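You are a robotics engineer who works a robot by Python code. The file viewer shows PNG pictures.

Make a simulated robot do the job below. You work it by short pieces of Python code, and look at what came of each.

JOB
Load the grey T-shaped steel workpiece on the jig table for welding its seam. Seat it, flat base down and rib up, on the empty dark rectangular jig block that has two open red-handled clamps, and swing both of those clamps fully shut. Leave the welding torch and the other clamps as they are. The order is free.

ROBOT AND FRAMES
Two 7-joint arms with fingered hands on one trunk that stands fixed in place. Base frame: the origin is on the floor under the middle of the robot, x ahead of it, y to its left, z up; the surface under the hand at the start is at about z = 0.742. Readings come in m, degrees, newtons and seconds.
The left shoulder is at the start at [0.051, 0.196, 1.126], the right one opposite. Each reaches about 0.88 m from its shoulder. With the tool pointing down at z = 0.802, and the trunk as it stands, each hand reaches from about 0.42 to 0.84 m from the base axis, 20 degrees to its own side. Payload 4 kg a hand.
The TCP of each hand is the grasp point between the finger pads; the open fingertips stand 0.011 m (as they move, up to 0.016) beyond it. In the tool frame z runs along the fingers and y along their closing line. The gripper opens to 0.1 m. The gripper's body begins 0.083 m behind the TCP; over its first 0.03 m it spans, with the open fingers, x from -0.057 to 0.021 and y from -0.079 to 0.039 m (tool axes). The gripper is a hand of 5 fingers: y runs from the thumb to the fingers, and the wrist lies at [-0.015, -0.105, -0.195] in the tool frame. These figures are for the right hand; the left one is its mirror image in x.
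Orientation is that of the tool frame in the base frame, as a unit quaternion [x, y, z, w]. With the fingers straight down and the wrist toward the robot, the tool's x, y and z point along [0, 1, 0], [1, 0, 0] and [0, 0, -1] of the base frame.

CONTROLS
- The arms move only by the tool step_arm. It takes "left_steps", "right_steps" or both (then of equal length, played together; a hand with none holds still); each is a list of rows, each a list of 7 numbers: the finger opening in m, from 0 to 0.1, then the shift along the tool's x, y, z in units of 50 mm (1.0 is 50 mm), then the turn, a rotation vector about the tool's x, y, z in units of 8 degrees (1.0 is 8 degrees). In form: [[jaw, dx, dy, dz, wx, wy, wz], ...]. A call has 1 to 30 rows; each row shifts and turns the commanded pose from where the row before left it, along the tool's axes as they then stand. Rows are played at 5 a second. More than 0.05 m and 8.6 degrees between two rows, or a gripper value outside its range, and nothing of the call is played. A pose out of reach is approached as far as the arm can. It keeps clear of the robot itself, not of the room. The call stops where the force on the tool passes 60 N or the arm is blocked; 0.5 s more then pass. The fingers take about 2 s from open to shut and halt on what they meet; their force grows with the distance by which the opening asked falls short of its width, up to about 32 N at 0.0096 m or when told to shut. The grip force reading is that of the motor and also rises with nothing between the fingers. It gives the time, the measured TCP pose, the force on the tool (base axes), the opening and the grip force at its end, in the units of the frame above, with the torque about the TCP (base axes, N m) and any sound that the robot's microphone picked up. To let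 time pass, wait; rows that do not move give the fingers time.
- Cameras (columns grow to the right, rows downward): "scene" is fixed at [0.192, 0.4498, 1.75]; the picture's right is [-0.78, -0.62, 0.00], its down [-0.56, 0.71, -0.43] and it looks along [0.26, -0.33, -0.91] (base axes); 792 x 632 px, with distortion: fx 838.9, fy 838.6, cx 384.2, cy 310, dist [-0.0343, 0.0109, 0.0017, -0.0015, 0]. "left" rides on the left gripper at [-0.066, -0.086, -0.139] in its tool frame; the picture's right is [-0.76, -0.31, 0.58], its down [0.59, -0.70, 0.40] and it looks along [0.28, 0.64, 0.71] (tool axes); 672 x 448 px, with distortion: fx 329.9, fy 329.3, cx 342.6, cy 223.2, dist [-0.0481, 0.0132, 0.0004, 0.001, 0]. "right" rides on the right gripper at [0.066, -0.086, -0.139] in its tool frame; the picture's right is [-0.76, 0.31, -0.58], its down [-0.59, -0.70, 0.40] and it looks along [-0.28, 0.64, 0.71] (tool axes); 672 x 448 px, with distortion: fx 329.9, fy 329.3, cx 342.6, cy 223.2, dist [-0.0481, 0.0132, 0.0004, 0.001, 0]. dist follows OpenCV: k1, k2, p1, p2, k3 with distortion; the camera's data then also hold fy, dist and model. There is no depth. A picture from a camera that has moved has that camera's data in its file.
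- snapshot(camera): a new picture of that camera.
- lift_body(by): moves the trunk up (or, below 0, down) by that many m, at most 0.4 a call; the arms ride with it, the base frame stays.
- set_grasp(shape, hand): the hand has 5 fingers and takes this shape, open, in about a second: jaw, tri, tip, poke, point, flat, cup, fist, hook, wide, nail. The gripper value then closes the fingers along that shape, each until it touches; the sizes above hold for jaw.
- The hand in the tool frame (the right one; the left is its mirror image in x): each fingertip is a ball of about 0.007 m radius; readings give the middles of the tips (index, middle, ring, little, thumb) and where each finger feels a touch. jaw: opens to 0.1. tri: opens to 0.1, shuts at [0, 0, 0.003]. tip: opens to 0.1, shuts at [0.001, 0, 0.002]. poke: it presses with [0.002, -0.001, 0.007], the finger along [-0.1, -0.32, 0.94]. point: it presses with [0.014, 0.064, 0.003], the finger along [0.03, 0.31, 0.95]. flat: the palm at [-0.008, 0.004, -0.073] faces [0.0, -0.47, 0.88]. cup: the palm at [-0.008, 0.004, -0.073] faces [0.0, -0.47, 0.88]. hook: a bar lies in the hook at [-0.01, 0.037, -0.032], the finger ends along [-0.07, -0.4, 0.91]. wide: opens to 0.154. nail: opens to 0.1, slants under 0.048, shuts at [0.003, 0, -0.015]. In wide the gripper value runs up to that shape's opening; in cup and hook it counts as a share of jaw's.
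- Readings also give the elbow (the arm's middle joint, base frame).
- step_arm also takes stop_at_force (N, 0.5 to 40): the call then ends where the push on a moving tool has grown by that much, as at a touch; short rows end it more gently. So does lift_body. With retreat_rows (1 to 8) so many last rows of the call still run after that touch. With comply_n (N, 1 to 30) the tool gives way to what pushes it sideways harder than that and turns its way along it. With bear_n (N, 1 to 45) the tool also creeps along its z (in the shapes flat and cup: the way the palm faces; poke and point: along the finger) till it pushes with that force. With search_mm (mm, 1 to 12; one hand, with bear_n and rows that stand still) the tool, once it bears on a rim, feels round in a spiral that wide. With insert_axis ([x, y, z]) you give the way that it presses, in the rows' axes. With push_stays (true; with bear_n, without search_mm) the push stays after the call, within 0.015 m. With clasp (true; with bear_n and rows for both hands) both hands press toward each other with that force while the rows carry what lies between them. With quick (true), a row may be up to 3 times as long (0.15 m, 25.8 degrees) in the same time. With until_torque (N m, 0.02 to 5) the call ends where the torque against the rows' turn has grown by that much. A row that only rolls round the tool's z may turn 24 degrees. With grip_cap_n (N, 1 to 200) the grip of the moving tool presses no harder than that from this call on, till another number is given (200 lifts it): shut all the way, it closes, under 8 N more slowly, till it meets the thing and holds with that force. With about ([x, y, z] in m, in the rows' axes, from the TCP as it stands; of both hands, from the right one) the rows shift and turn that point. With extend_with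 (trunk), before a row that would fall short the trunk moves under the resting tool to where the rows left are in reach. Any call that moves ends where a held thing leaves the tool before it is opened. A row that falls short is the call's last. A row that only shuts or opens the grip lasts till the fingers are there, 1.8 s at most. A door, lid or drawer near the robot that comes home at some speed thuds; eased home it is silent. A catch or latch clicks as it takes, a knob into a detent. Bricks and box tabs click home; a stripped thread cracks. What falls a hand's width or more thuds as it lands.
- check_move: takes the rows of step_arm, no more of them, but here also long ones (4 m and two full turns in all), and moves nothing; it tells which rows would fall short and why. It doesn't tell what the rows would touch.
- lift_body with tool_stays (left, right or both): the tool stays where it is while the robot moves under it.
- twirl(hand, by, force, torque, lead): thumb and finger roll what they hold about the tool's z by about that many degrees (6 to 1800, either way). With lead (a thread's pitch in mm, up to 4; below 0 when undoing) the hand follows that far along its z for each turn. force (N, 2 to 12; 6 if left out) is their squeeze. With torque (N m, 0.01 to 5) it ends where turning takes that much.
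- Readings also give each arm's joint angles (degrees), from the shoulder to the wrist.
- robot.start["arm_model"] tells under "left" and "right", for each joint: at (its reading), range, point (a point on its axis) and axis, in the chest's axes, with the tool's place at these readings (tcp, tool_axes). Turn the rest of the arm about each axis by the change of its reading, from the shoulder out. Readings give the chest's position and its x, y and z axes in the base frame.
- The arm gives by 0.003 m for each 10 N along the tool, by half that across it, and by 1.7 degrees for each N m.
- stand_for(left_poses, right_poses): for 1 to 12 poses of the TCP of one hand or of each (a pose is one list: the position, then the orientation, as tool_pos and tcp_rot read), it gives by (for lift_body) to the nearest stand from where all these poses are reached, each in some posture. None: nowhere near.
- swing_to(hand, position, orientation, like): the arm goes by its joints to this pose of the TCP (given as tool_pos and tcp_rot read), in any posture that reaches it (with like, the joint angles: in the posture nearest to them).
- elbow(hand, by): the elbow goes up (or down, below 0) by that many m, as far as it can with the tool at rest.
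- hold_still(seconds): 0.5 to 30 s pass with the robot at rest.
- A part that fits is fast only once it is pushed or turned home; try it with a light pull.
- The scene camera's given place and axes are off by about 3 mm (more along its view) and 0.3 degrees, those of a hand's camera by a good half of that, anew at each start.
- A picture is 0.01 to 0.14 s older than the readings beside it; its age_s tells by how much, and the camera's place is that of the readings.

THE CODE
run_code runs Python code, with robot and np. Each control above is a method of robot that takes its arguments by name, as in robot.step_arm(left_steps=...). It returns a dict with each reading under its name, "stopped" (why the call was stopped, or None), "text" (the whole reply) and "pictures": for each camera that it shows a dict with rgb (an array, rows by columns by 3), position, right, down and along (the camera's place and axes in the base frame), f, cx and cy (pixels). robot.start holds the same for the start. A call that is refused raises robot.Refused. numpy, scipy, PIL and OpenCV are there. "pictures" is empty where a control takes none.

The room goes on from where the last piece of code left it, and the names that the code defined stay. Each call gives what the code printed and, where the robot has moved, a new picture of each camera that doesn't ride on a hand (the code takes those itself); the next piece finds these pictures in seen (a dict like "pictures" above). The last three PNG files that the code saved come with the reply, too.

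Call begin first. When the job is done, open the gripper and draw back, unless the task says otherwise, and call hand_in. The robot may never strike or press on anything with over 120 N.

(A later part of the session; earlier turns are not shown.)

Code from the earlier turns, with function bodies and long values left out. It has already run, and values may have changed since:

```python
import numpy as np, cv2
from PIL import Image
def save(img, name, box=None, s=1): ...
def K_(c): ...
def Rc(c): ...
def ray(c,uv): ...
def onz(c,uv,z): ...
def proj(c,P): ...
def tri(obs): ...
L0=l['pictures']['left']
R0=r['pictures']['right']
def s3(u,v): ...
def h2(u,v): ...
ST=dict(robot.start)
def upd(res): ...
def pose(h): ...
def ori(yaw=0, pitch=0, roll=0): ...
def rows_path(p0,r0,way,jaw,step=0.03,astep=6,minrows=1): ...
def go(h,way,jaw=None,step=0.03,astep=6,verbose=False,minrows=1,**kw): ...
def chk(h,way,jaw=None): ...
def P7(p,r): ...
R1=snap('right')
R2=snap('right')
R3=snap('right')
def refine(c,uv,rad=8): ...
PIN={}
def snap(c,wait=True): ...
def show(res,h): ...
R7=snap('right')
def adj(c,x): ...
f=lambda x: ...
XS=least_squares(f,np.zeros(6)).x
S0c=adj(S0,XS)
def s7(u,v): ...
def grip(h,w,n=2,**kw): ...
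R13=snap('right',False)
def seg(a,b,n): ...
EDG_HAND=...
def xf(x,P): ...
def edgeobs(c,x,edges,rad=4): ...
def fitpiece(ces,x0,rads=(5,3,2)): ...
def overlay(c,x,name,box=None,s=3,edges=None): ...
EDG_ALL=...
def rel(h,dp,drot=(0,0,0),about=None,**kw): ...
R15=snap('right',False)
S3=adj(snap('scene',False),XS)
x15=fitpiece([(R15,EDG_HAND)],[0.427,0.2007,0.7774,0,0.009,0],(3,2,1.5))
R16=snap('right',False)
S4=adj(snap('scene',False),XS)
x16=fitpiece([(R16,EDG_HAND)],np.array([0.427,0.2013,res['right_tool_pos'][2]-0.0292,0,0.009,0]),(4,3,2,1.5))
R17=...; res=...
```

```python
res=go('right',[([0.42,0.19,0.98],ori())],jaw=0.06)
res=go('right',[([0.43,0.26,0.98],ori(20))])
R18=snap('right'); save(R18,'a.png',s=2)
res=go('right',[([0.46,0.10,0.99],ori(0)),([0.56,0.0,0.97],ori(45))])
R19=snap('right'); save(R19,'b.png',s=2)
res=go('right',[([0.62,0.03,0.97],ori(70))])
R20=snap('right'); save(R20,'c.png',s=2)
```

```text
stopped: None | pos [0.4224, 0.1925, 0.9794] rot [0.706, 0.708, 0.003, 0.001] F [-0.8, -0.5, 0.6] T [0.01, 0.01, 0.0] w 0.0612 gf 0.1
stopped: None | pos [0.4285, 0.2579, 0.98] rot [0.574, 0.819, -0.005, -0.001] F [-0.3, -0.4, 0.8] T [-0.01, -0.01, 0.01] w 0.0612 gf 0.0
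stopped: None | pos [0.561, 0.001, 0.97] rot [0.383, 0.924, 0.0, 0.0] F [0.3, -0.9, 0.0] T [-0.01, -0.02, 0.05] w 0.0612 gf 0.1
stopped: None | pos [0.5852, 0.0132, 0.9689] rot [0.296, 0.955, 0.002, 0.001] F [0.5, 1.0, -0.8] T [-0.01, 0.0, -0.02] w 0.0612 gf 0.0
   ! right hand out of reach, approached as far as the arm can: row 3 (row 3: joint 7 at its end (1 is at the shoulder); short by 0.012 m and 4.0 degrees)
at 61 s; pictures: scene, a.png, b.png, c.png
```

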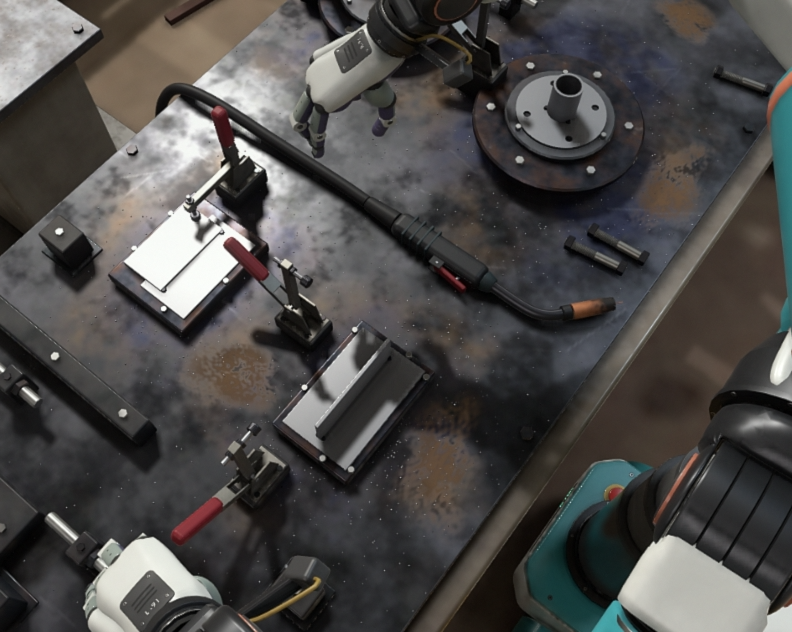

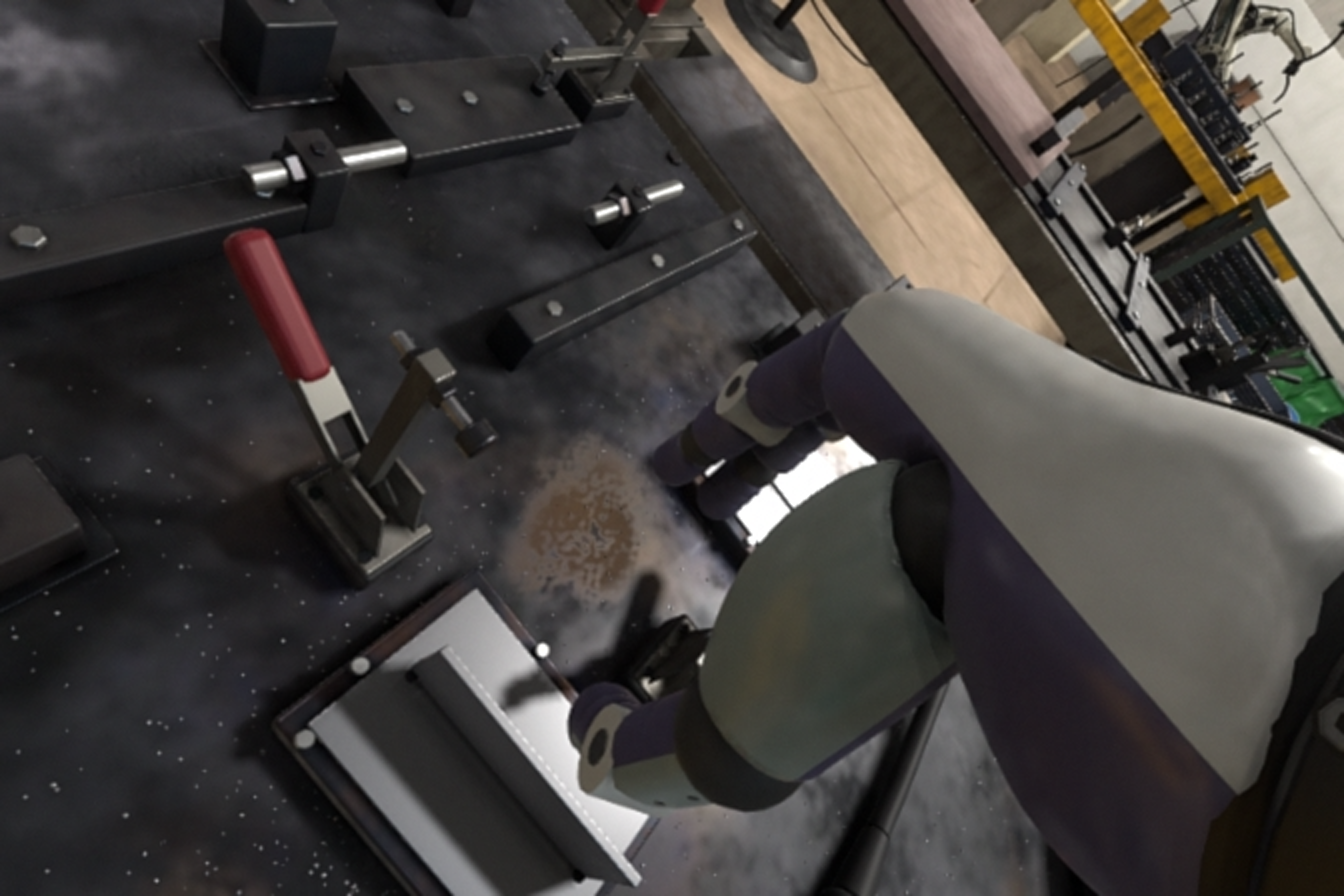

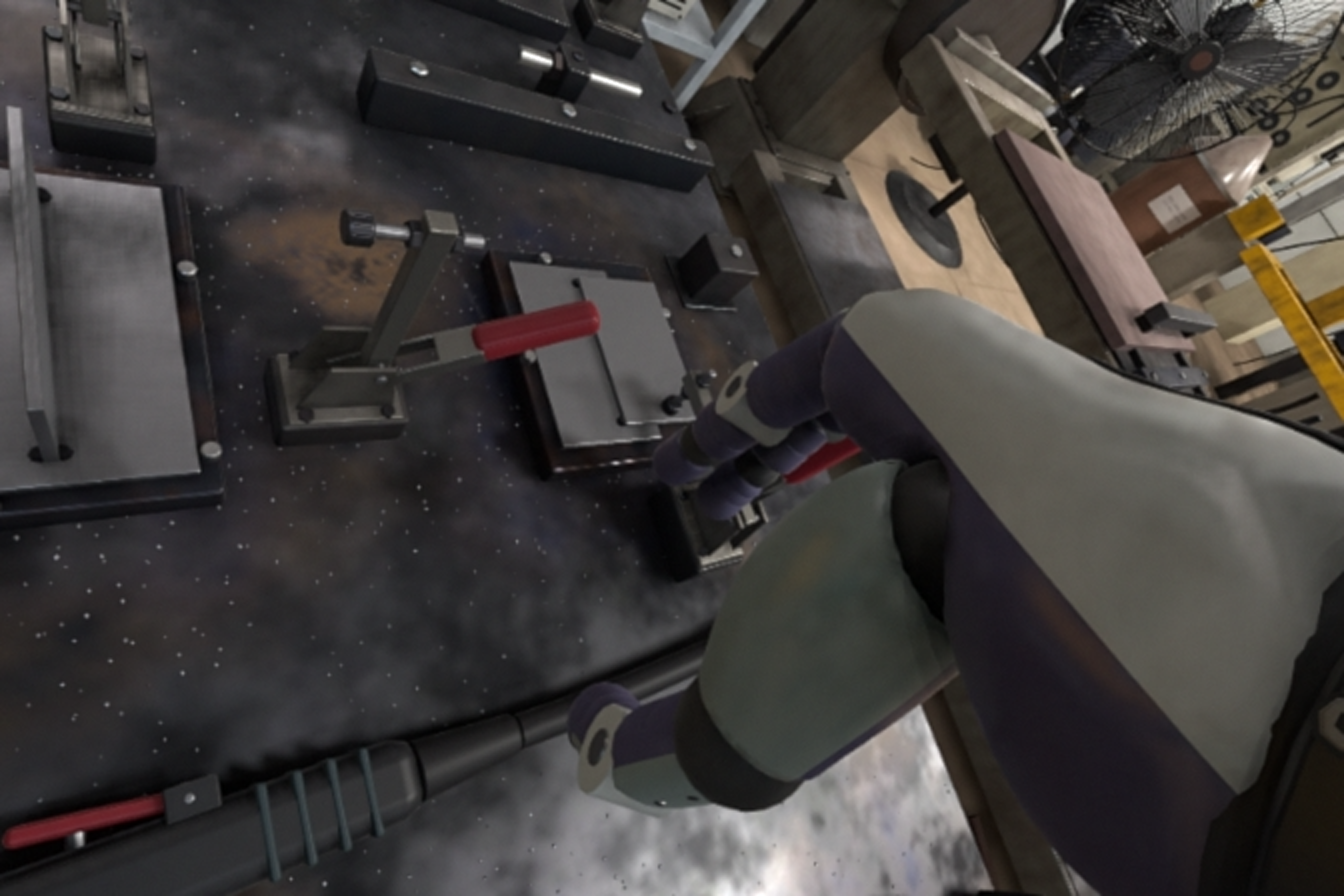

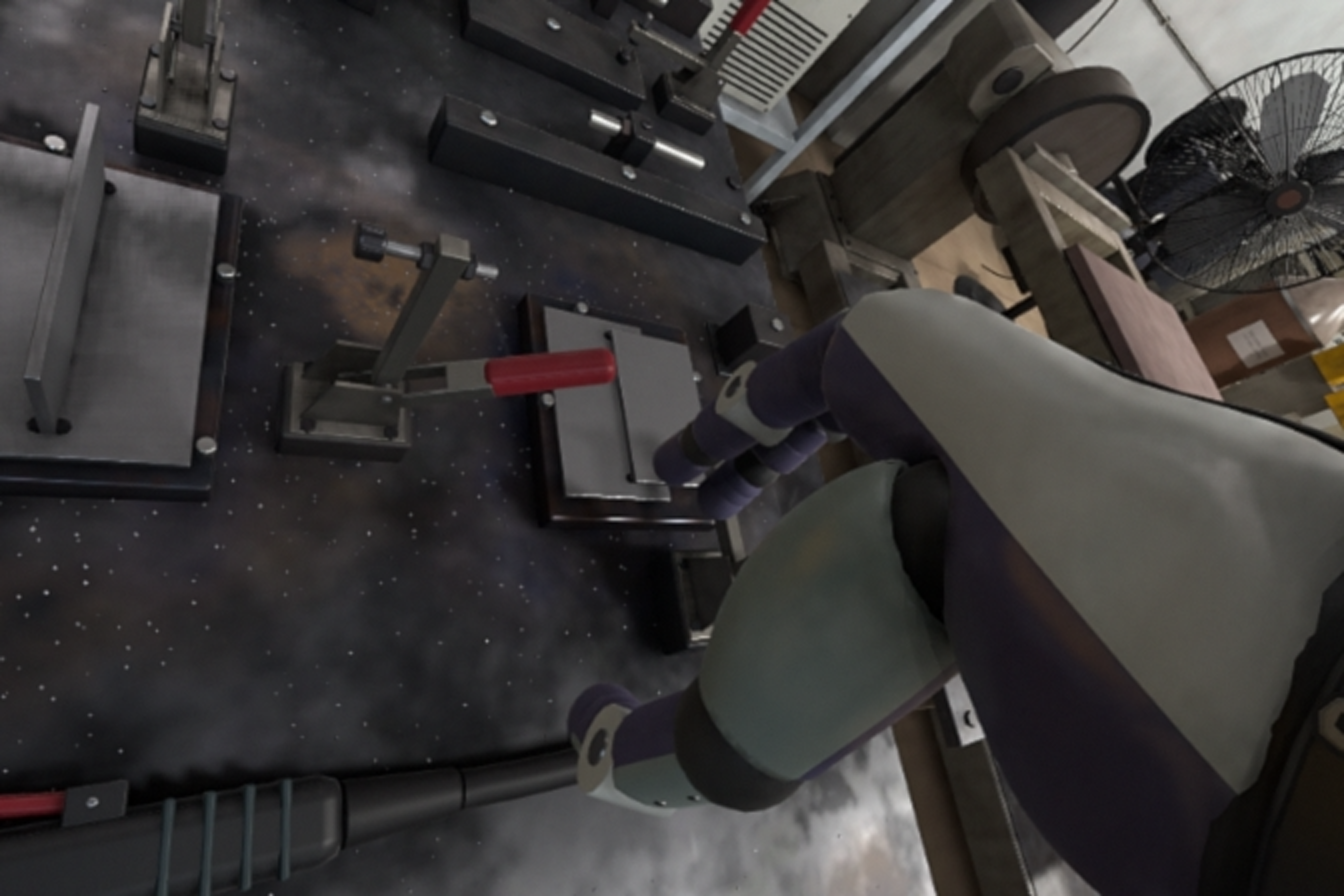

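```python
def T(name,*o):
    p,e=tri([(c,h2(*uv)) if c is not S0c else (c,uv) for c,uv in o]); print(name,p,e); return p
Bt=T('B tip',(R19,(588,317)),(R20,(603,366)),(R0,(340,506)),(R1,(551,314)),(R3,(692,245)),(S0c,s3(240,72)))
Bb=T('B redbase',(R19,(481,341)),(R20,(492,376)),(R0,(268,598)),(S0c,s3(338,165)))
Bp=T('B pad',(R19,(356,228)),(R20,(370,243)),(R0,(128,741)),(S0c,s3(469,182)))
Bh=T('B head',(R19,(436,232)),(R20,(450,258)),(S0c,s3(412,138)))
Bv=T('B pivot bolt',(R19,(382,379)),(R20,(387,398)),(R0,(208,705)))
At=T('A tip',(R18,(247,245)),(L0,(878,488)),(S0c,s3(85,952)))
Ab=T('A redbase',(R18,(308,368)),(L0,(985,450)),(S0c,s3(200,853)))
Ap=T('A pad',(R18,(477,438)),(L0,(1104,250)),(R3,(188,105)),(S0c,s3(312,627)))
Av=T('A pivot bolt',(R13,(132,166)),(R3,(83,254)),(R17,(2*200/3,2*(100+126/3))))
Ct=T('C tip',(R0,(641,434)),(R1,(802,272)),(R3,(909,215)),(R7,(995,14)),(R2,(825,60)),(S0c,(219,112)))
Cb=T('C base',(R0,(592,476)),(R1,(746,322)),(R3,(849,266)),(R7,(926,79)),(R2,(768,130)),(S0c,(227,144)))
print(np.degrees(np.arctan2((Bt-Bb)[2],(Bt-Bb)[0])),np.degrees(np.arctan2((At-Ab)[2],(At-Ab)[1])))
save(R19,'a.png',(110,80,320,240),6); save(R0,'b.png',(200,180,350,300),8); save(R18,'c.png',(90,100,270,310),6)
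```

```text
B tip [0.6562 0.1612 0.8464] [array([-0.1,  0.3]), array([ 0.2, -1.5]), array([ 0.1, -0.9]), array([-0.4,  0.8]), array([-0.3,  1. ]), array([-0.1, -1.2])]
B redbase [0.6055 0.1611 0.8174] [array([1. , 0.9]), array([ 1.2, -0.9]), array([-0.7,  0.6]), array([0.7, 0.8])]
B pad [0.5255 0.1611 0.8979] [array([1.5, 0.8]), array([ 0.5, -1.6]), array([1.4, 0.8]), array([0.4, 1.1])]
B head [0.5545 0.1606 0.9011] [array([0.9, 1.3]), array([ 0. , -1.4]), array([0.3, 0.3])]
B pivot bolt [0.5564 0.1521 0.794 ] [array([-0.5,  0.3]), array([-0.2, -0.6]), array([ 0.8, -0.5])]
A tip [0.455  0.4592 0.8489] [array([ 1.4, -0.6]), array([-0.6,  1.9]), array([ 0.9, -1.2])]
A redbase [0.4524 0.4071 0.8268] [array([ 0.8, -0.2]), array([-1.6,  1. ]), array([ 1.5, -0.8])]
A pad [0.4544 0.3284 0.9025] [array([ 0.6, -0.7]), array([0.2, 2.7]), array([ 1.1, -1.7]), array([ 0.9, -0.8])]
A pivot bolt [0.4454 0.3625 0.7952] [array([-1.1, -0.8]), array([0.8, 0.5]), array([-0.2, -0.1])]
C tip [0.7582 0.0549 0.9168] [array([-1.2,  0.2]), array([-0.6,  0.1]), array([-0.4,  0.8]), array([ 0.4, -0.3]), array([ 2.2, -0.1]), array([-1. ,  0.1])]
C base [0.7534 0.0547 0.8611] [array([-0.9, -0.2]), array([-1. ,  0.2]), array([-0.5,  0.3]), array([-1.1,  0.1]), array([ 0.3, -1.2]), array([ 1.3, -3.1])]
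29.744369605815134 22.922629026488835
at 61 s; pictures: a.png, b.png, c.png
```

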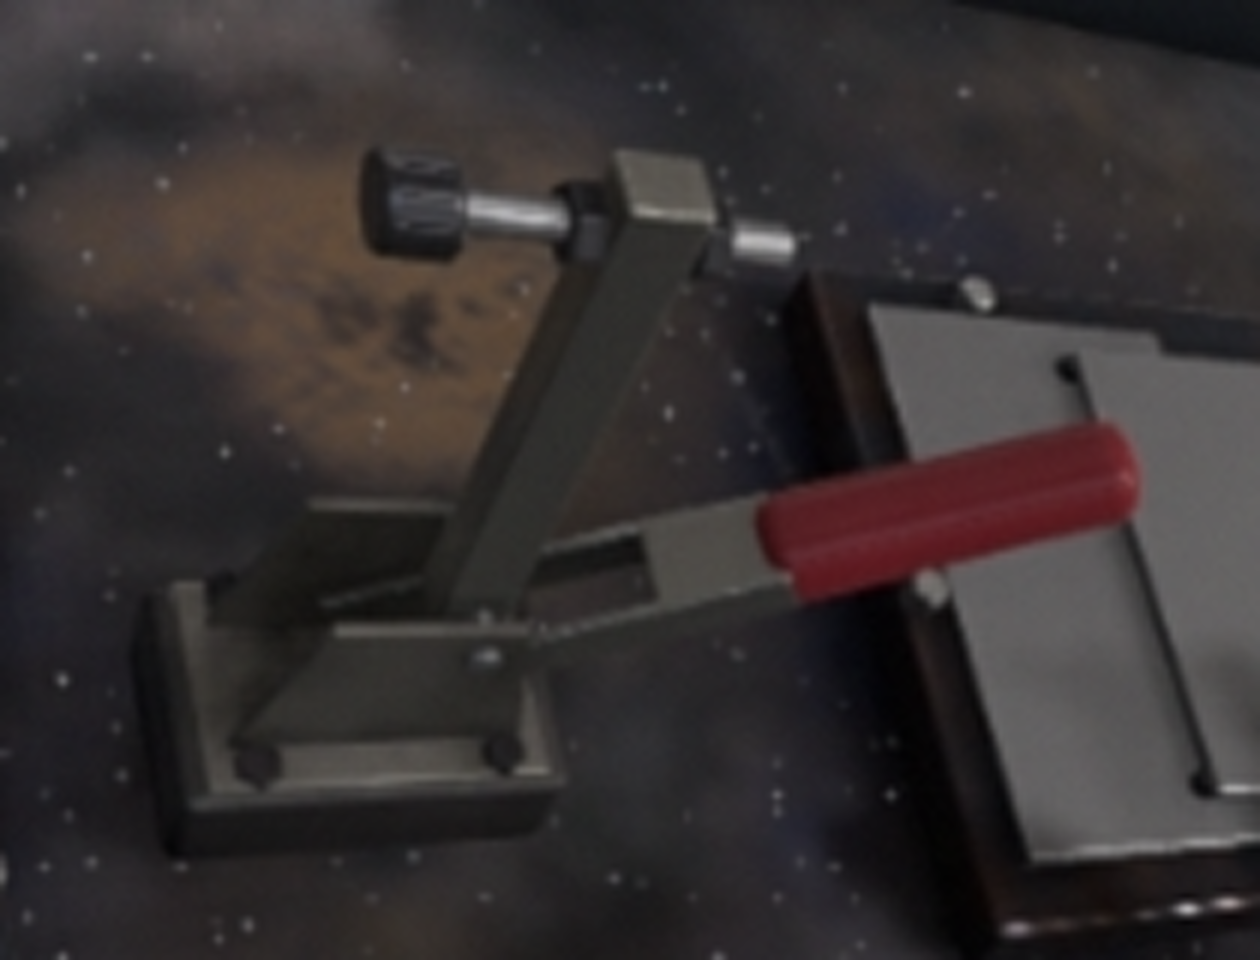

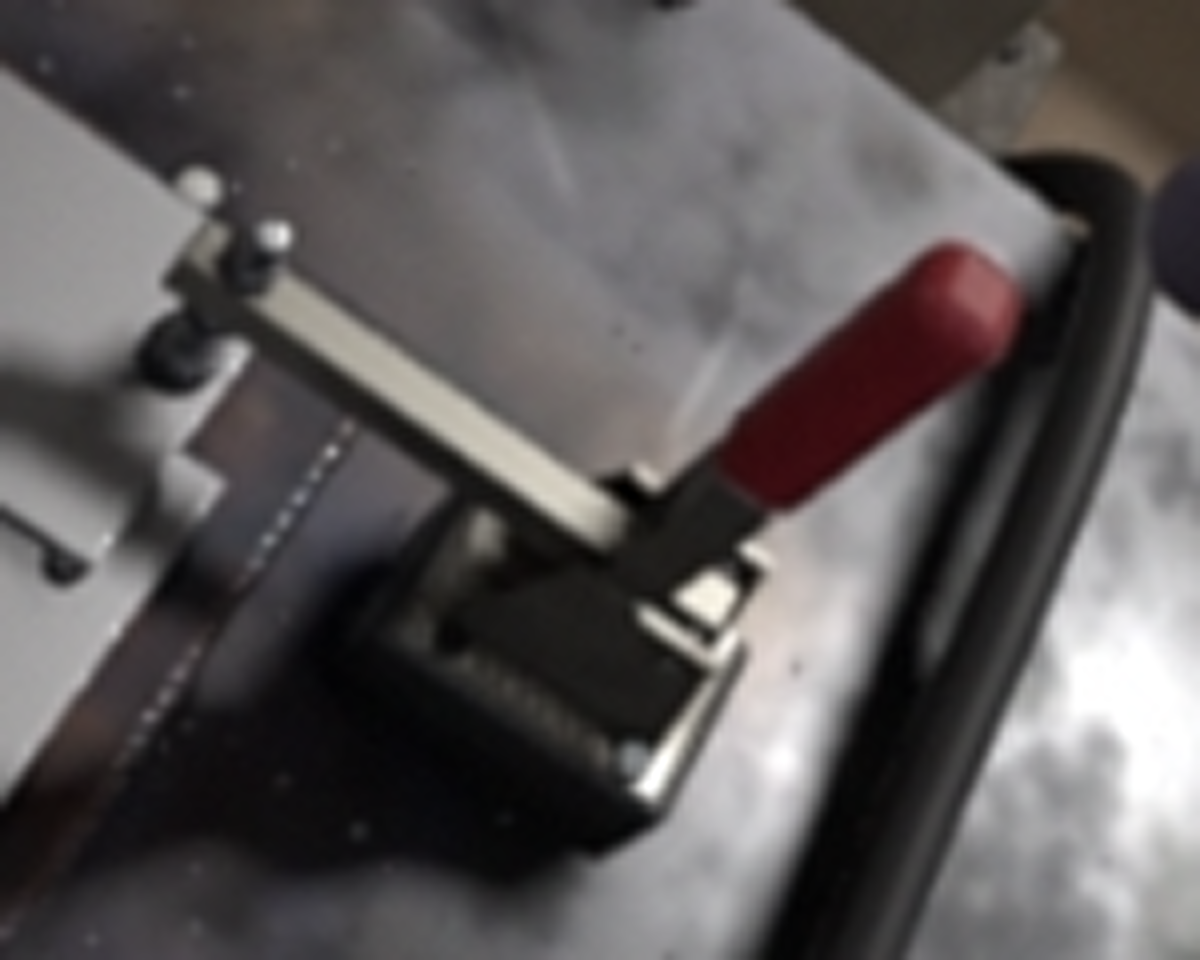

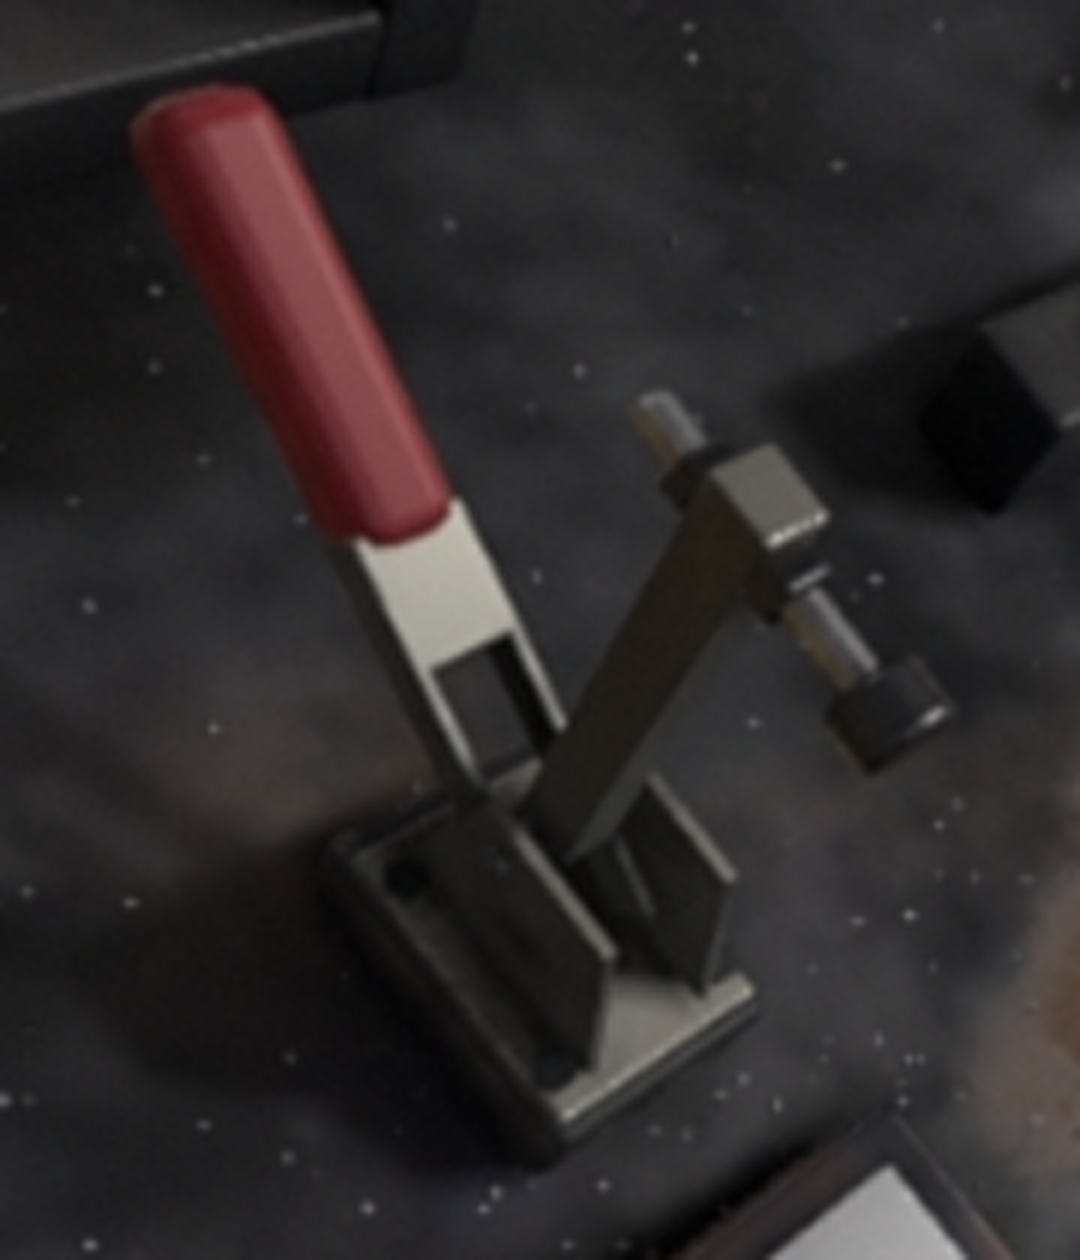

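```python
def onp(c,uv,ax,val):
    o,d=ray(c,uv); return o+d*(val-o[ax])/d[ax]
def z6(u,v,x0,y0,s=6): return (x0+(u+.5)/s-.5,y0+(v+.5)/s-.5)
print('B far strap end',onp(R19,z6(322,605,110,80),1,0.161+0.007),'window far',onp(R19,z6(640,522,110,80),1,0.161+0.008),'near',onp(R19,z6(660,603,110,80),1,0.161-0.007),'strap near low',onp(R19,z6(540,637,110,80),1,0.161-0.007))
print('B handle tip',onp(R19,z6(1135,470,110,80),1,0.161),'plate front top near',onp(R19,z6(335,630,110,80),1,0.161-0.011),'plate back',onp(R19,z6(528,628,110,80),1,0.161-0.011))
print('A far strap end',onp(R13,h2(263,225),0,0.4545+0.007),onp(R13,h2(217,166),0,0.4545+0.007),onp(R18,z6(652,915,90,100),0,0.4545+0.007))
print('A window',onp(R18,z6(430,672,90,100),0,0.4545-0.006),onp(R18,z6(512,632,90,100),0,0.4545+0.006))
print('A window tri',tri([(R18,z6(430,672,90,100)),(R13,h2(30,32)),(R3,h2(28,183))]),tri([(R18,z6(512,632,90,100)),(R13,h2(89,12)),(R3,h2(62,167))]))
print('A strap end tri',tri([(R18,z6(652,915,90,100)),(R13,h2(263,225)),(R17,(362/3,100+177/3))]))
print('A plate tri',tri([(R18,z6(612,958,90,100)),(R13,h2(241,208)),(R3,h2(150,283))]),tri([(R18,z6(735,878,90,100)),(R13,h2(307,168)),(R3,h2(190,250))]))
for c in (R18,L0,S0c): 
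    rgb=c['rgb'].astype(int); m=((rgb[...,0]>rgb[...,1]*1.5)&(rgb[...,0]>rgb[...,2]*1.3)&(rgb[...,0]>45)).astype(np.uint8)
    n,lab=cv2.connectedComponents(m); u=proj(c,(At+Ab)/2)[0].round().astype(int); ys,xs=np.nonzero(lab==lab[u[1],u[0]])
    P=np.array([onp(c,(a,b),0,0.4545) for a,b in zip(xs[::3],ys[::3])]); mu=P.mean(0); w,v=np.linalg.eigh(np.cov(P[:,1:].T)); print(mu,np.degrees(np.arctan(v[1,1]/v[0,1])),np.sqrt(12*w))
for c in (R19,R20): 
    rgb=c['rgb'].astype(int); m=((rgb[...,0]>rgb[...,1]*1.5)&(rgb[...,0]>rgb[...,2]*1.3)&(rgb[...,0]>45)).astype(np.uint8)
    n,lab=cv2.connectedComponents(m); u=proj(c,(Bt+Bb)/2)[0].round().astype(int); ys,xs=np.nonzero(lab==lab[u[1],u[0]])
    P=np.array([onp(c,(a,b),1,0.161) for a,b in zip(xs[::3],ys[::3])]); mu=P.mean(0); w,v=np.linalg.eigh(np.cov(P[:,[0,2]].T)); print(mu,np.degrees(np.arctan(v[1,1]/v[0,1])),np.sqrt(12*w))
```

```text
B far strap end [0.5347 0.168  0.7851] window far [0.5815 0.169  0.8126] near [0.5824 0.154  0.8105] strap near low [0.565  0.154  0.7986]
B handle tip [0.6617 0.161  0.8486] plate front top near [0.5297 0.15   0.8091] plate back [0.5595 0.15   0.8092]
A far strap end [0.4615 0.3389 0.7852] [0.4615 0.3532 0.794 ] [0.4615 0.3391 0.7885]
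A window [0.4485 0.3864 0.8099] [0.4605 0.3848 0.8154]
A window tri (array([0.4485, 0.3866, 0.8103]), [array([-0. , -0.3]), array([ 0.9, -1.1]), array([-0.2,  1.1])]) (array([0.4627, 0.3866, 0.8107]), [array([-0.1, -0.3]), array([ 1. , -0.7]), array([-0.2,  0.8])])
A strap end tri (array([0.4637, 0.3403, 0.7827]), [array([-0.4, -0.2]), array([-0.1, -0.6]), array([0.8, 0.7])])
A plate tri (array([0.4439, 0.3336, 0.8097]), [array([ 0.3, -0.1]), array([1. , 0.6]), array([-0.9, -0.1])]) (array([0.4672, 0.3346, 0.8091]), [array([-0.6, -0.2]), array([-0. , -1.6]), array([0.9, 1. ])])
[0.4545 0.4358 0.8353] 37.49906976066055 [0.0516 0.0671]
[0.4545 0.4326 0.8424] 36.19630760830352 [0.0315 0.0698]
[0.4545 0.436  0.8381] 58.05699209228807 [0.0502 0.0836]
[0.6306 0.161  0.8326] 27.141758739720792 [0.0412 0.0671]
[0.6323 0.161  0.8297] 30.10329257254468 [0.04   0.0688]
at 61 s; pictures: none, as the robot has not moved
```

```python
PA=np.array([0.4555,0.345,0.783])
def arcA(th,r=0.120,off=-65):
    t=np.radians(th); return PA+r*np.array([0,np.cos(t),np.sin(t)]), ori(0,0,th+off)
res=upd(robot.set_grasp(shape='tri',hand='left'))
pA,rA=arcA(30); pre=pA-rA.apply([0,0,0.06])
chk('left',[(pre,rA),(pA,rA)]+[arcA(t) for t in range(40,101,10)])
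res=go('left',[(pre+[0,0,0.03],rA),(pre,rA)],jaw=0.055,step=0.02,astep=5)
L1=snap('left'); print(ST['left_tool_pos'],ST['left_tcp_rot'],ST['left_joint angles'],ST['left_elbow']); save(L1,'a.png',s=2)
```

```text
every row is in reach
left fingertips at the last pose, as now bent (base frame): [[0.51, 0.317, 0.897], [0.512, 0.334, 0.903], [0.44, 0.323, 0.945], [0.441, 0.328, 0.956], [0.397, 0.326, 0.899]]
stopped: None | pos [0.4569, 0.4859, 0.892] rot [0.676, 0.673, -0.214, 0.213] F [0.2, 0.1, 0.5] T [0.0, 0.0, -0.01] w 0.0562 gf 0.1
[0.4565, 0.4855, 0.8924] [0.676, 0.673, -0.213, 0.213] [7.9, 52.1, 31.3, 88.6, 87.1, -85.9, -2.1] [0.0852, 0.4761, 0.927]
at 64 s; pictures: scene, a.png
```

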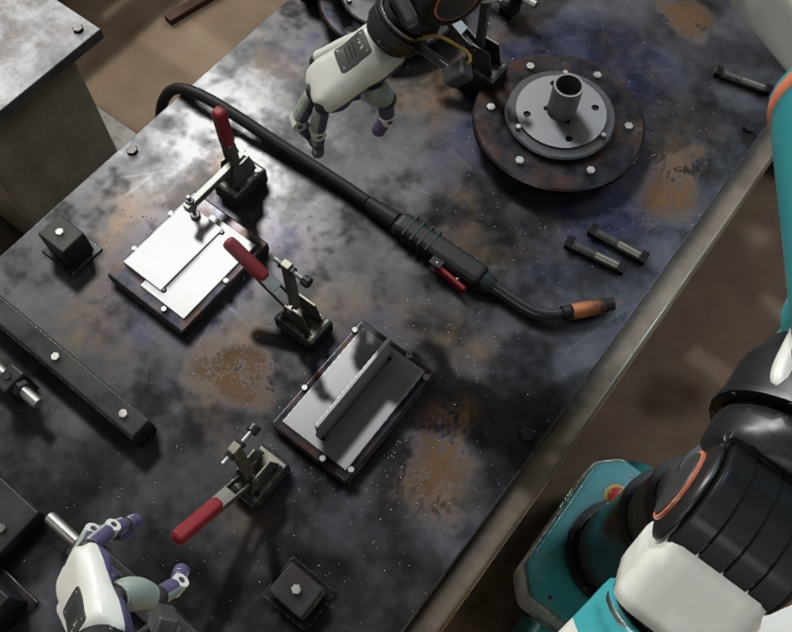

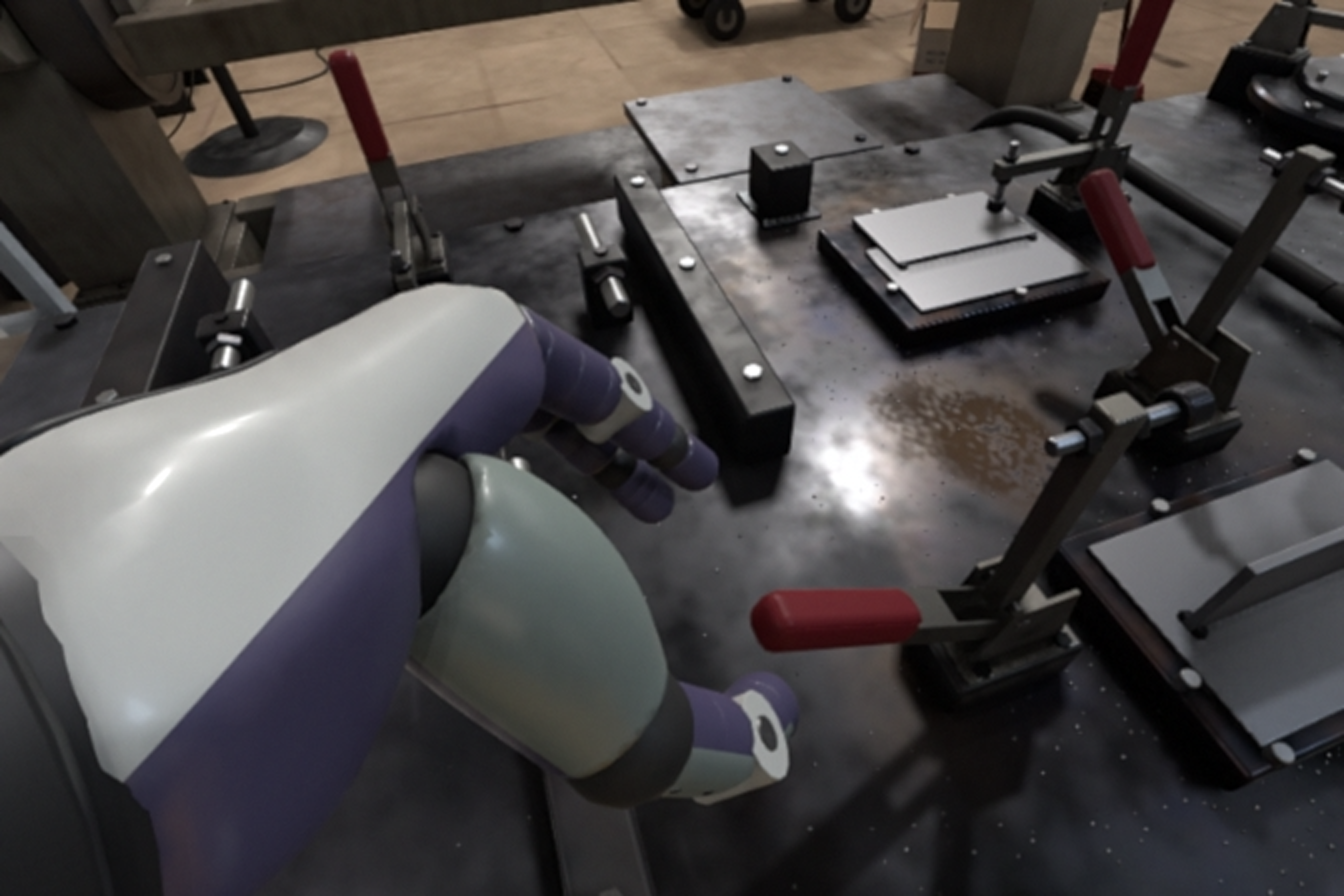

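```python
At=T('A tip',(R18,(247,245)),(L1,(775,620)),(S0c,s3(85,952)))
Ab=T('A redbase',(R18,(308,368)),(L1,(908,616)),(S0c,s3(200,853)))
T('A bolt',(L1,(1025,616)),(R13,(132,166)),(R3,(83,254)))
for k,uv in dict(left=(1190,678),near_l=(1281,752),far_l=(1160,506),far_r=(1305,455)).items(): print(k,onz(L1,h2(*uv),0.7695)-PIN[k])
def mark(c,pts,name,s=2,box=None):
    a=cv2.resize(c['rgb'],None,fx=s,fy=s,interpolation=cv2.INTER_CUBIC)
    for u in proj(c,pts): cv2.circle(a,tuple(int(round((v+.5)*s-.5)) for v in u),3,(0,255,0),-1)
    if box: a=a[box[1]*s:box[3]*s,box[0]*s:box[2]*s]
    Image.fromarray(a).save(name)
hl=lambda th:[arcA(th,r)[0] for r in (0,0.04,0.08,0.12,0.138)]
mark(L1,hl(30),'a.png',4,(340,170,640,400)); mark(R18,hl(30),'b.png',4,(90,100,270,310)); mark(S0c,hl(30),'c.png',5,(150,410,310,560))
```

```text
A tip [0.4553 0.4599 0.8484] [array([ 1.1, -1. ]), array([-0.1,  2.4]), array([ 0.4, -0.7])]
A redbase [0.453  0.4081 0.8251] [array([ 0.3, -0.4]), array([-0.6, -0. ]), array([ 0.7, -0. ])]
A bolt [0.4417 0.357  0.805 ] [array([1. , 4.5]), array([ 3.1, -4.2]), array([2.3, 0. ])]
left [ 0.0011 -0.0019 -0.0001]
near_l [ 0.0009 -0.002   0.001 ]
far_l [ 0.0012 -0.0019 -0.0003]
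far_r [ 0.0013 -0.0019 -0.0002]
at 64 s; pictures: a.png, b.png, c.png
```

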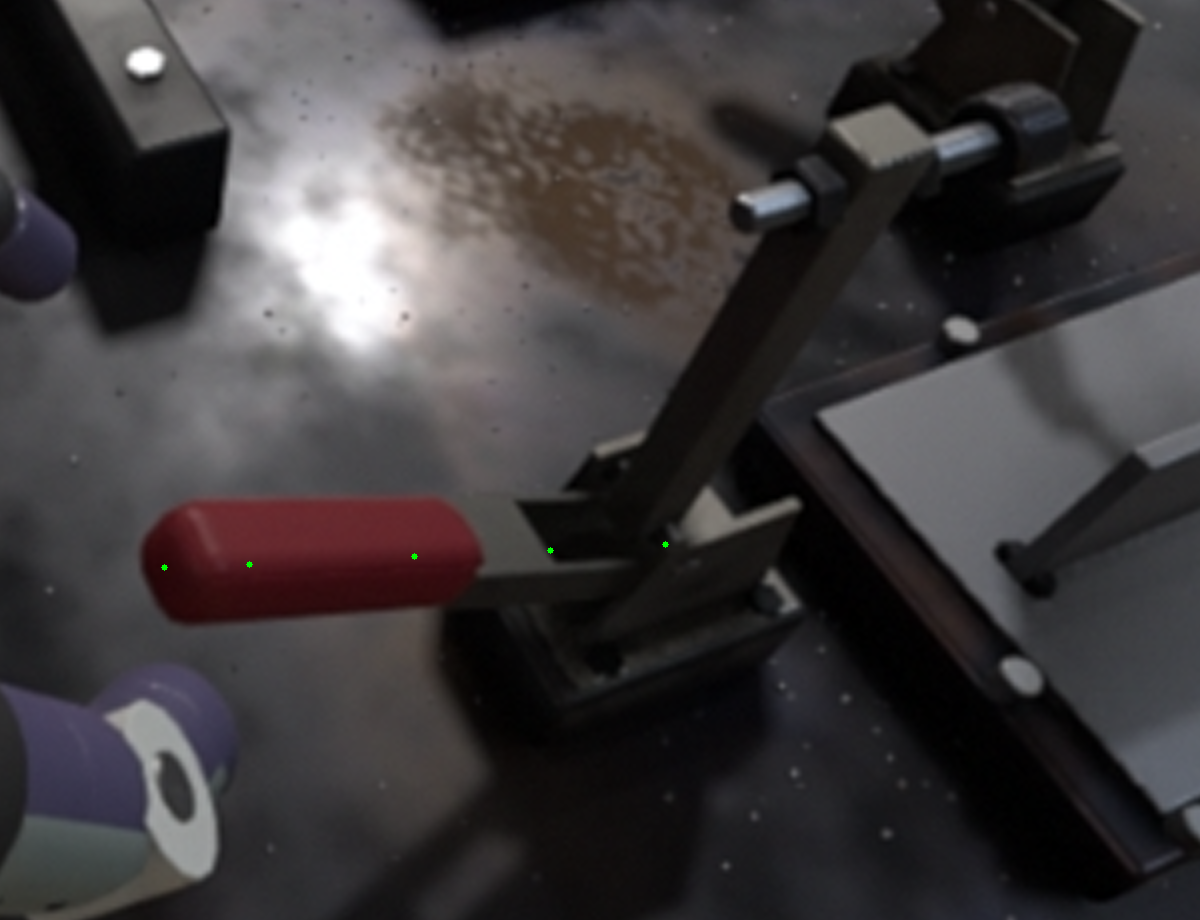

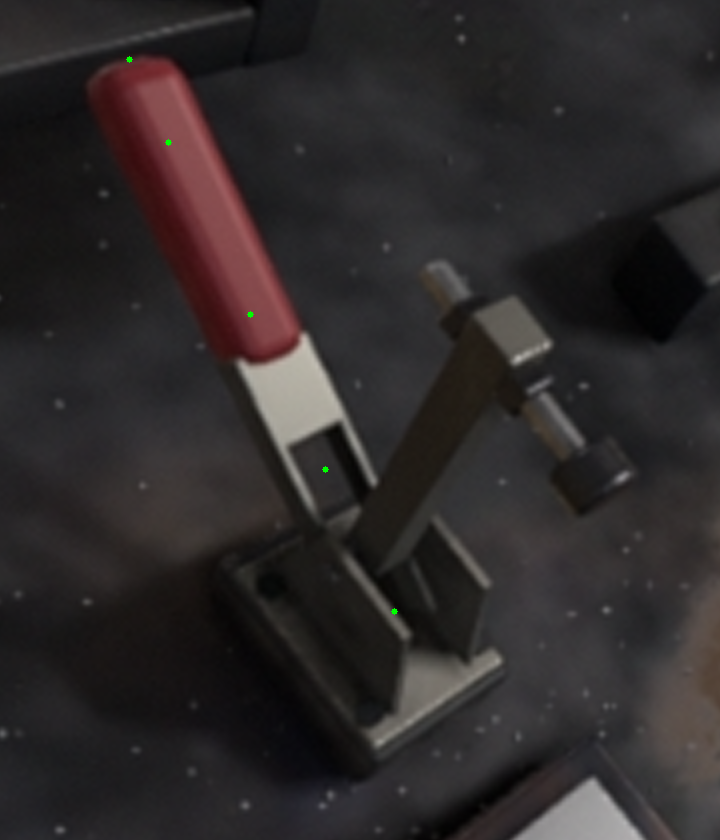

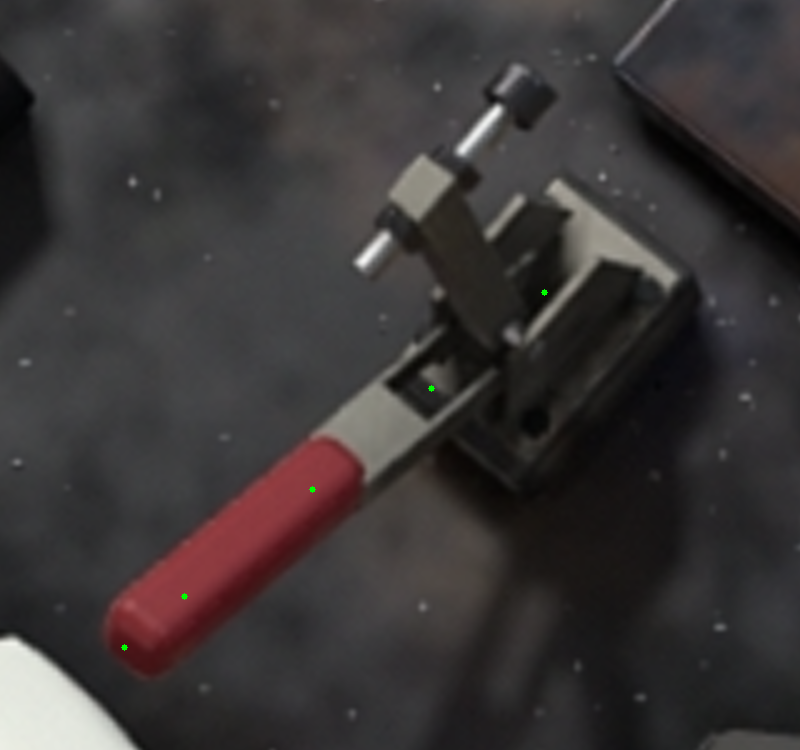

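```python
pA,rA=arcA(29.5,0.119)
res=go('left',[(pA,rA)],jaw=0.05,step=0.008,stop_at_force=5)
res=upd(robot.hold_still(seconds=0.5))
if np.linalg.norm(pose('left')[0]-pA)>0.0012: res=go('left',[(pA,rA)],minrows=2)
L2=snap('left'); save(L2,'a.png',s=2)
res=grip('left',0.0,4); print(res['left_mean force'])
L3=snap('left'); save(L3,'b.png',s=2)
```

```text
stopped: None | pos [0.4549, 0.4468, 0.8412] rot [0.672, 0.675, -0.216, 0.214] F [0.7, -0.7, -0.6] T [-0.02, -0.02, 0.01] w 0.0501 gf 0.1
stopped: None | pos [0.4539, 0.4473, 0.8415] rot [0.672, 0.674, -0.216, 0.218] F [-0.8, -0.3, -0.6] T [-0.03, 0.01, 0.01] w 0.0501 gf 0.0
stopped: None | pos [0.4532, 0.4449, 0.8439] rot [0.674, 0.671, -0.217, 0.22] F [-4.0, -8.7, 4.5] T [-0.14, -0.26, -0.1] w 0.0046 gf 31.8
   ! left_touch: [[-0.0068, 0.007, 0.0069], [0.0088, 0.0131, 0.0037], -, -, [0.0027, -0.0034, 0.0017]]
[[-0.0101, 0.0044, 0.0011], [0.0097, 0.0166, 0.0039], [0.0234, -0.0193, -0.0531], [0.0317, -0.0166, -0.0621], [0.0032, -0.0085, 0.0015]]
[0.53, -0.14, 0.42]
at 73 s; pictures: scene, a.png, b.png
```

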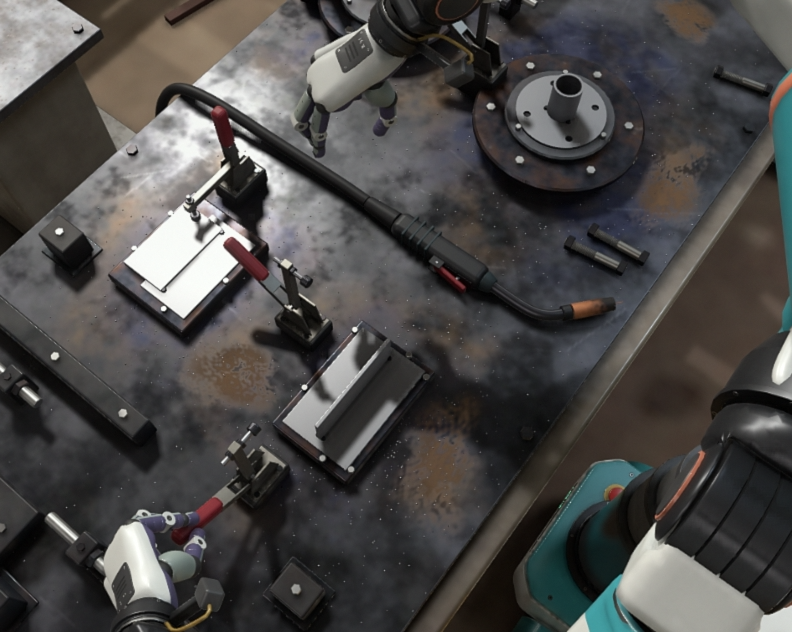

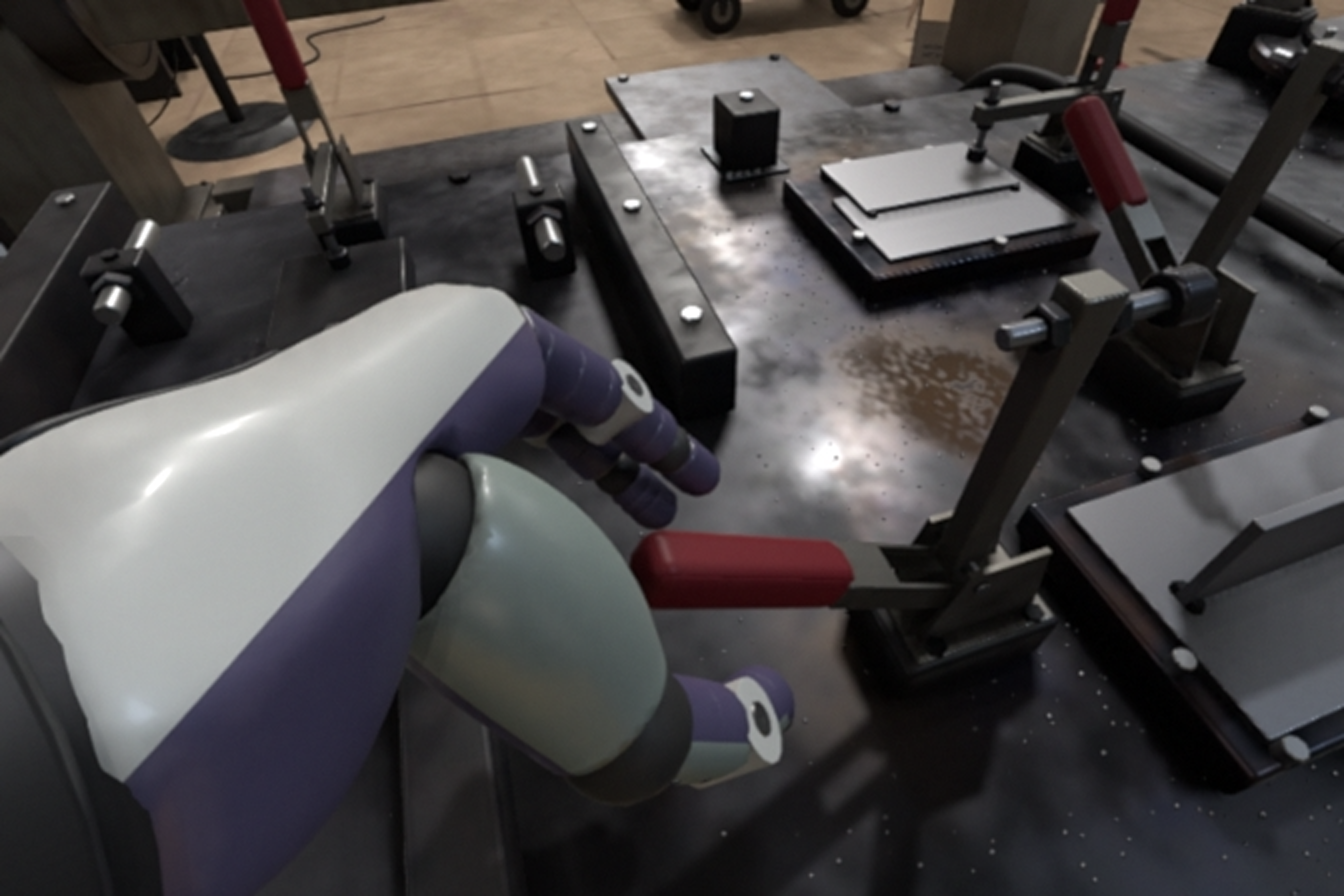

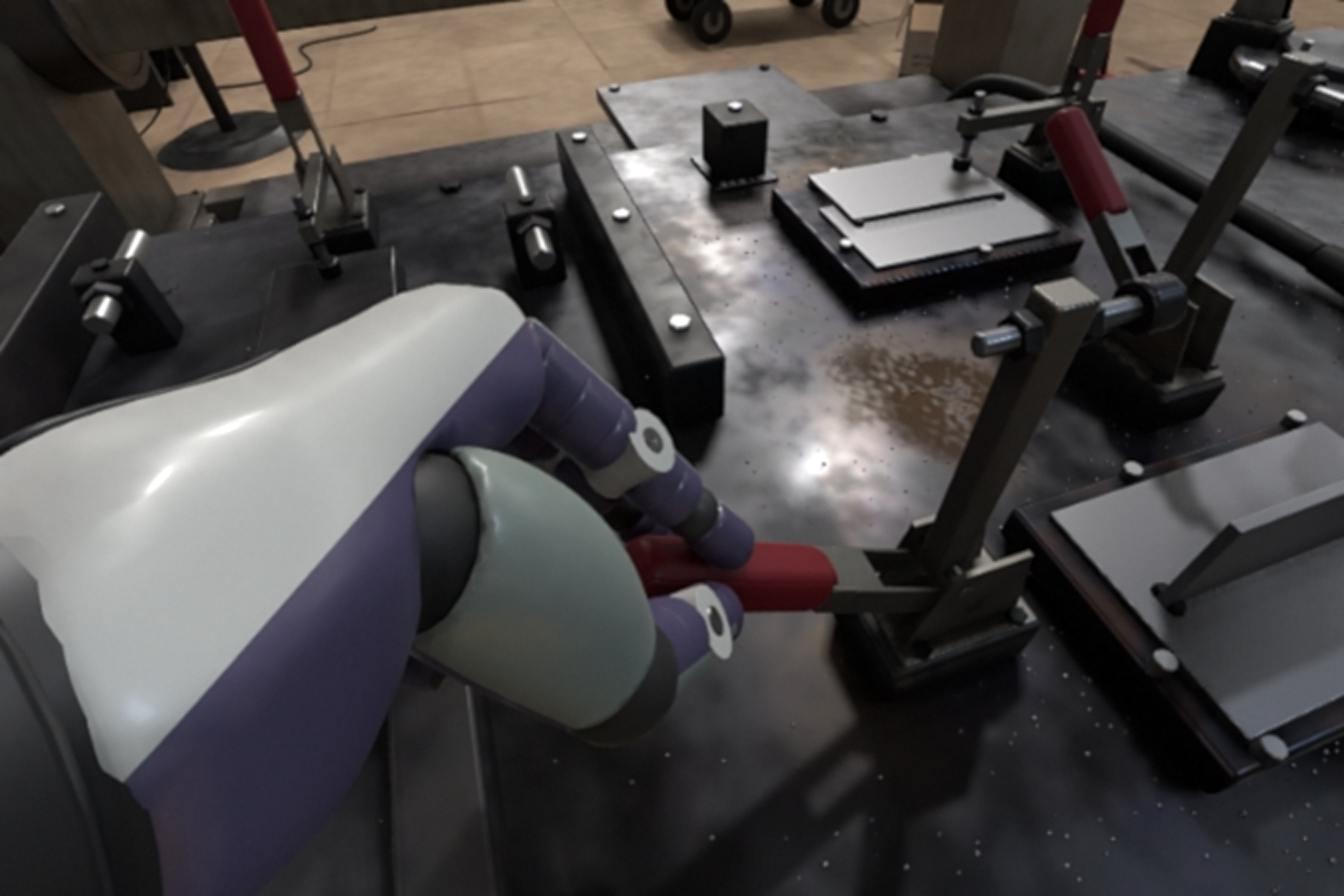

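```python
res=grip('left',0.04,3)
pA,rA=arcA(29.5,0.119); pA2=pA+rA.apply([0.004,0,0])
res=go('left',[(pA2,rA)],minrows=3)
res=grip('left',0.0,5,grip_cap_n=20); print(res['left_mean force'])
res=upd(robot.hold_still(seconds=0.5)); show(res,'left'); print(res['left_mean force'],res['left_fingertips'])
L4=snap('left',False); save(L4,'b.png',s=2)
```

```text
stopped: None | pos [0.4535, 0.443, 0.8454] rot [0.681, 0.662, -0.216, 0.228] F [0.5, 0.9, 0.6] T [0.02, 0.03, -0.01] w 0.0406 gf 0.0
[[-0.0087, 0.0272, 0.0039], [0.009, 0.0286, 0.0039], [0.0232, -0.0158, -0.0399], [0.033, -0.0158, -0.048], [0.0005, -0.0272, 0.0029]]
stopped: None | pos [0.4578, 0.4572, 0.8364] rot [0.665, 0.686, -0.213, 0.204] F [-0.5, 0.4, 0.5] T [0.02, -0.01, 0.0] w 0.0402 gf 0.0
stopped: None | pos [0.4577, 0.4568, 0.8366] rot [0.666, 0.685, -0.216, 0.204] F [1.2, -1.3, -0.3] T [-0.08, 0.14, 0.06] w 0.007 gf 19.8
   ! left_touch: [[-0.0083, 0.0101, 0.0034], [0.0048, 0.0105, -0.0127], -, -, [-0.0005, -0.0082, 0.0023]]
[[-0.0097, 0.0143, 0.0047], [0.0083, 0.0039, 0.0014], [0.0229, -0.0195, -0.0536], [0.0319, -0.0179, -0.0612], [-0.0007, -0.0127, 0.0016]]
[0.17, -0.17, 0.07]
stopped: None | pos [0.4577, 0.4568, 0.8366] rot [0.666, 0.685, -0.216, 0.204] F [1.1, -2.3, -1.4] T [-0.05, 0.15, 0.04] w 0.0069 gf 19.9
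   ! left_touch: [[-0.0093, 0.0106, 0.0035], [0.0037, 0.0097, -0.0119], -, -, [-0.0002, -0.0081, 0.0013]]
[1.35, -2.28, -0.84] [[-0.0097, 0.0143, 0.0047], [0.0083, 0.0039, 0.0014], [0.0227, -0.0205, -0.0551], [0.032, -0.0168, -0.0628], [-0.0007, -0.0127, 0.0016]]
at 81 s; pictures: scene, b.png
```

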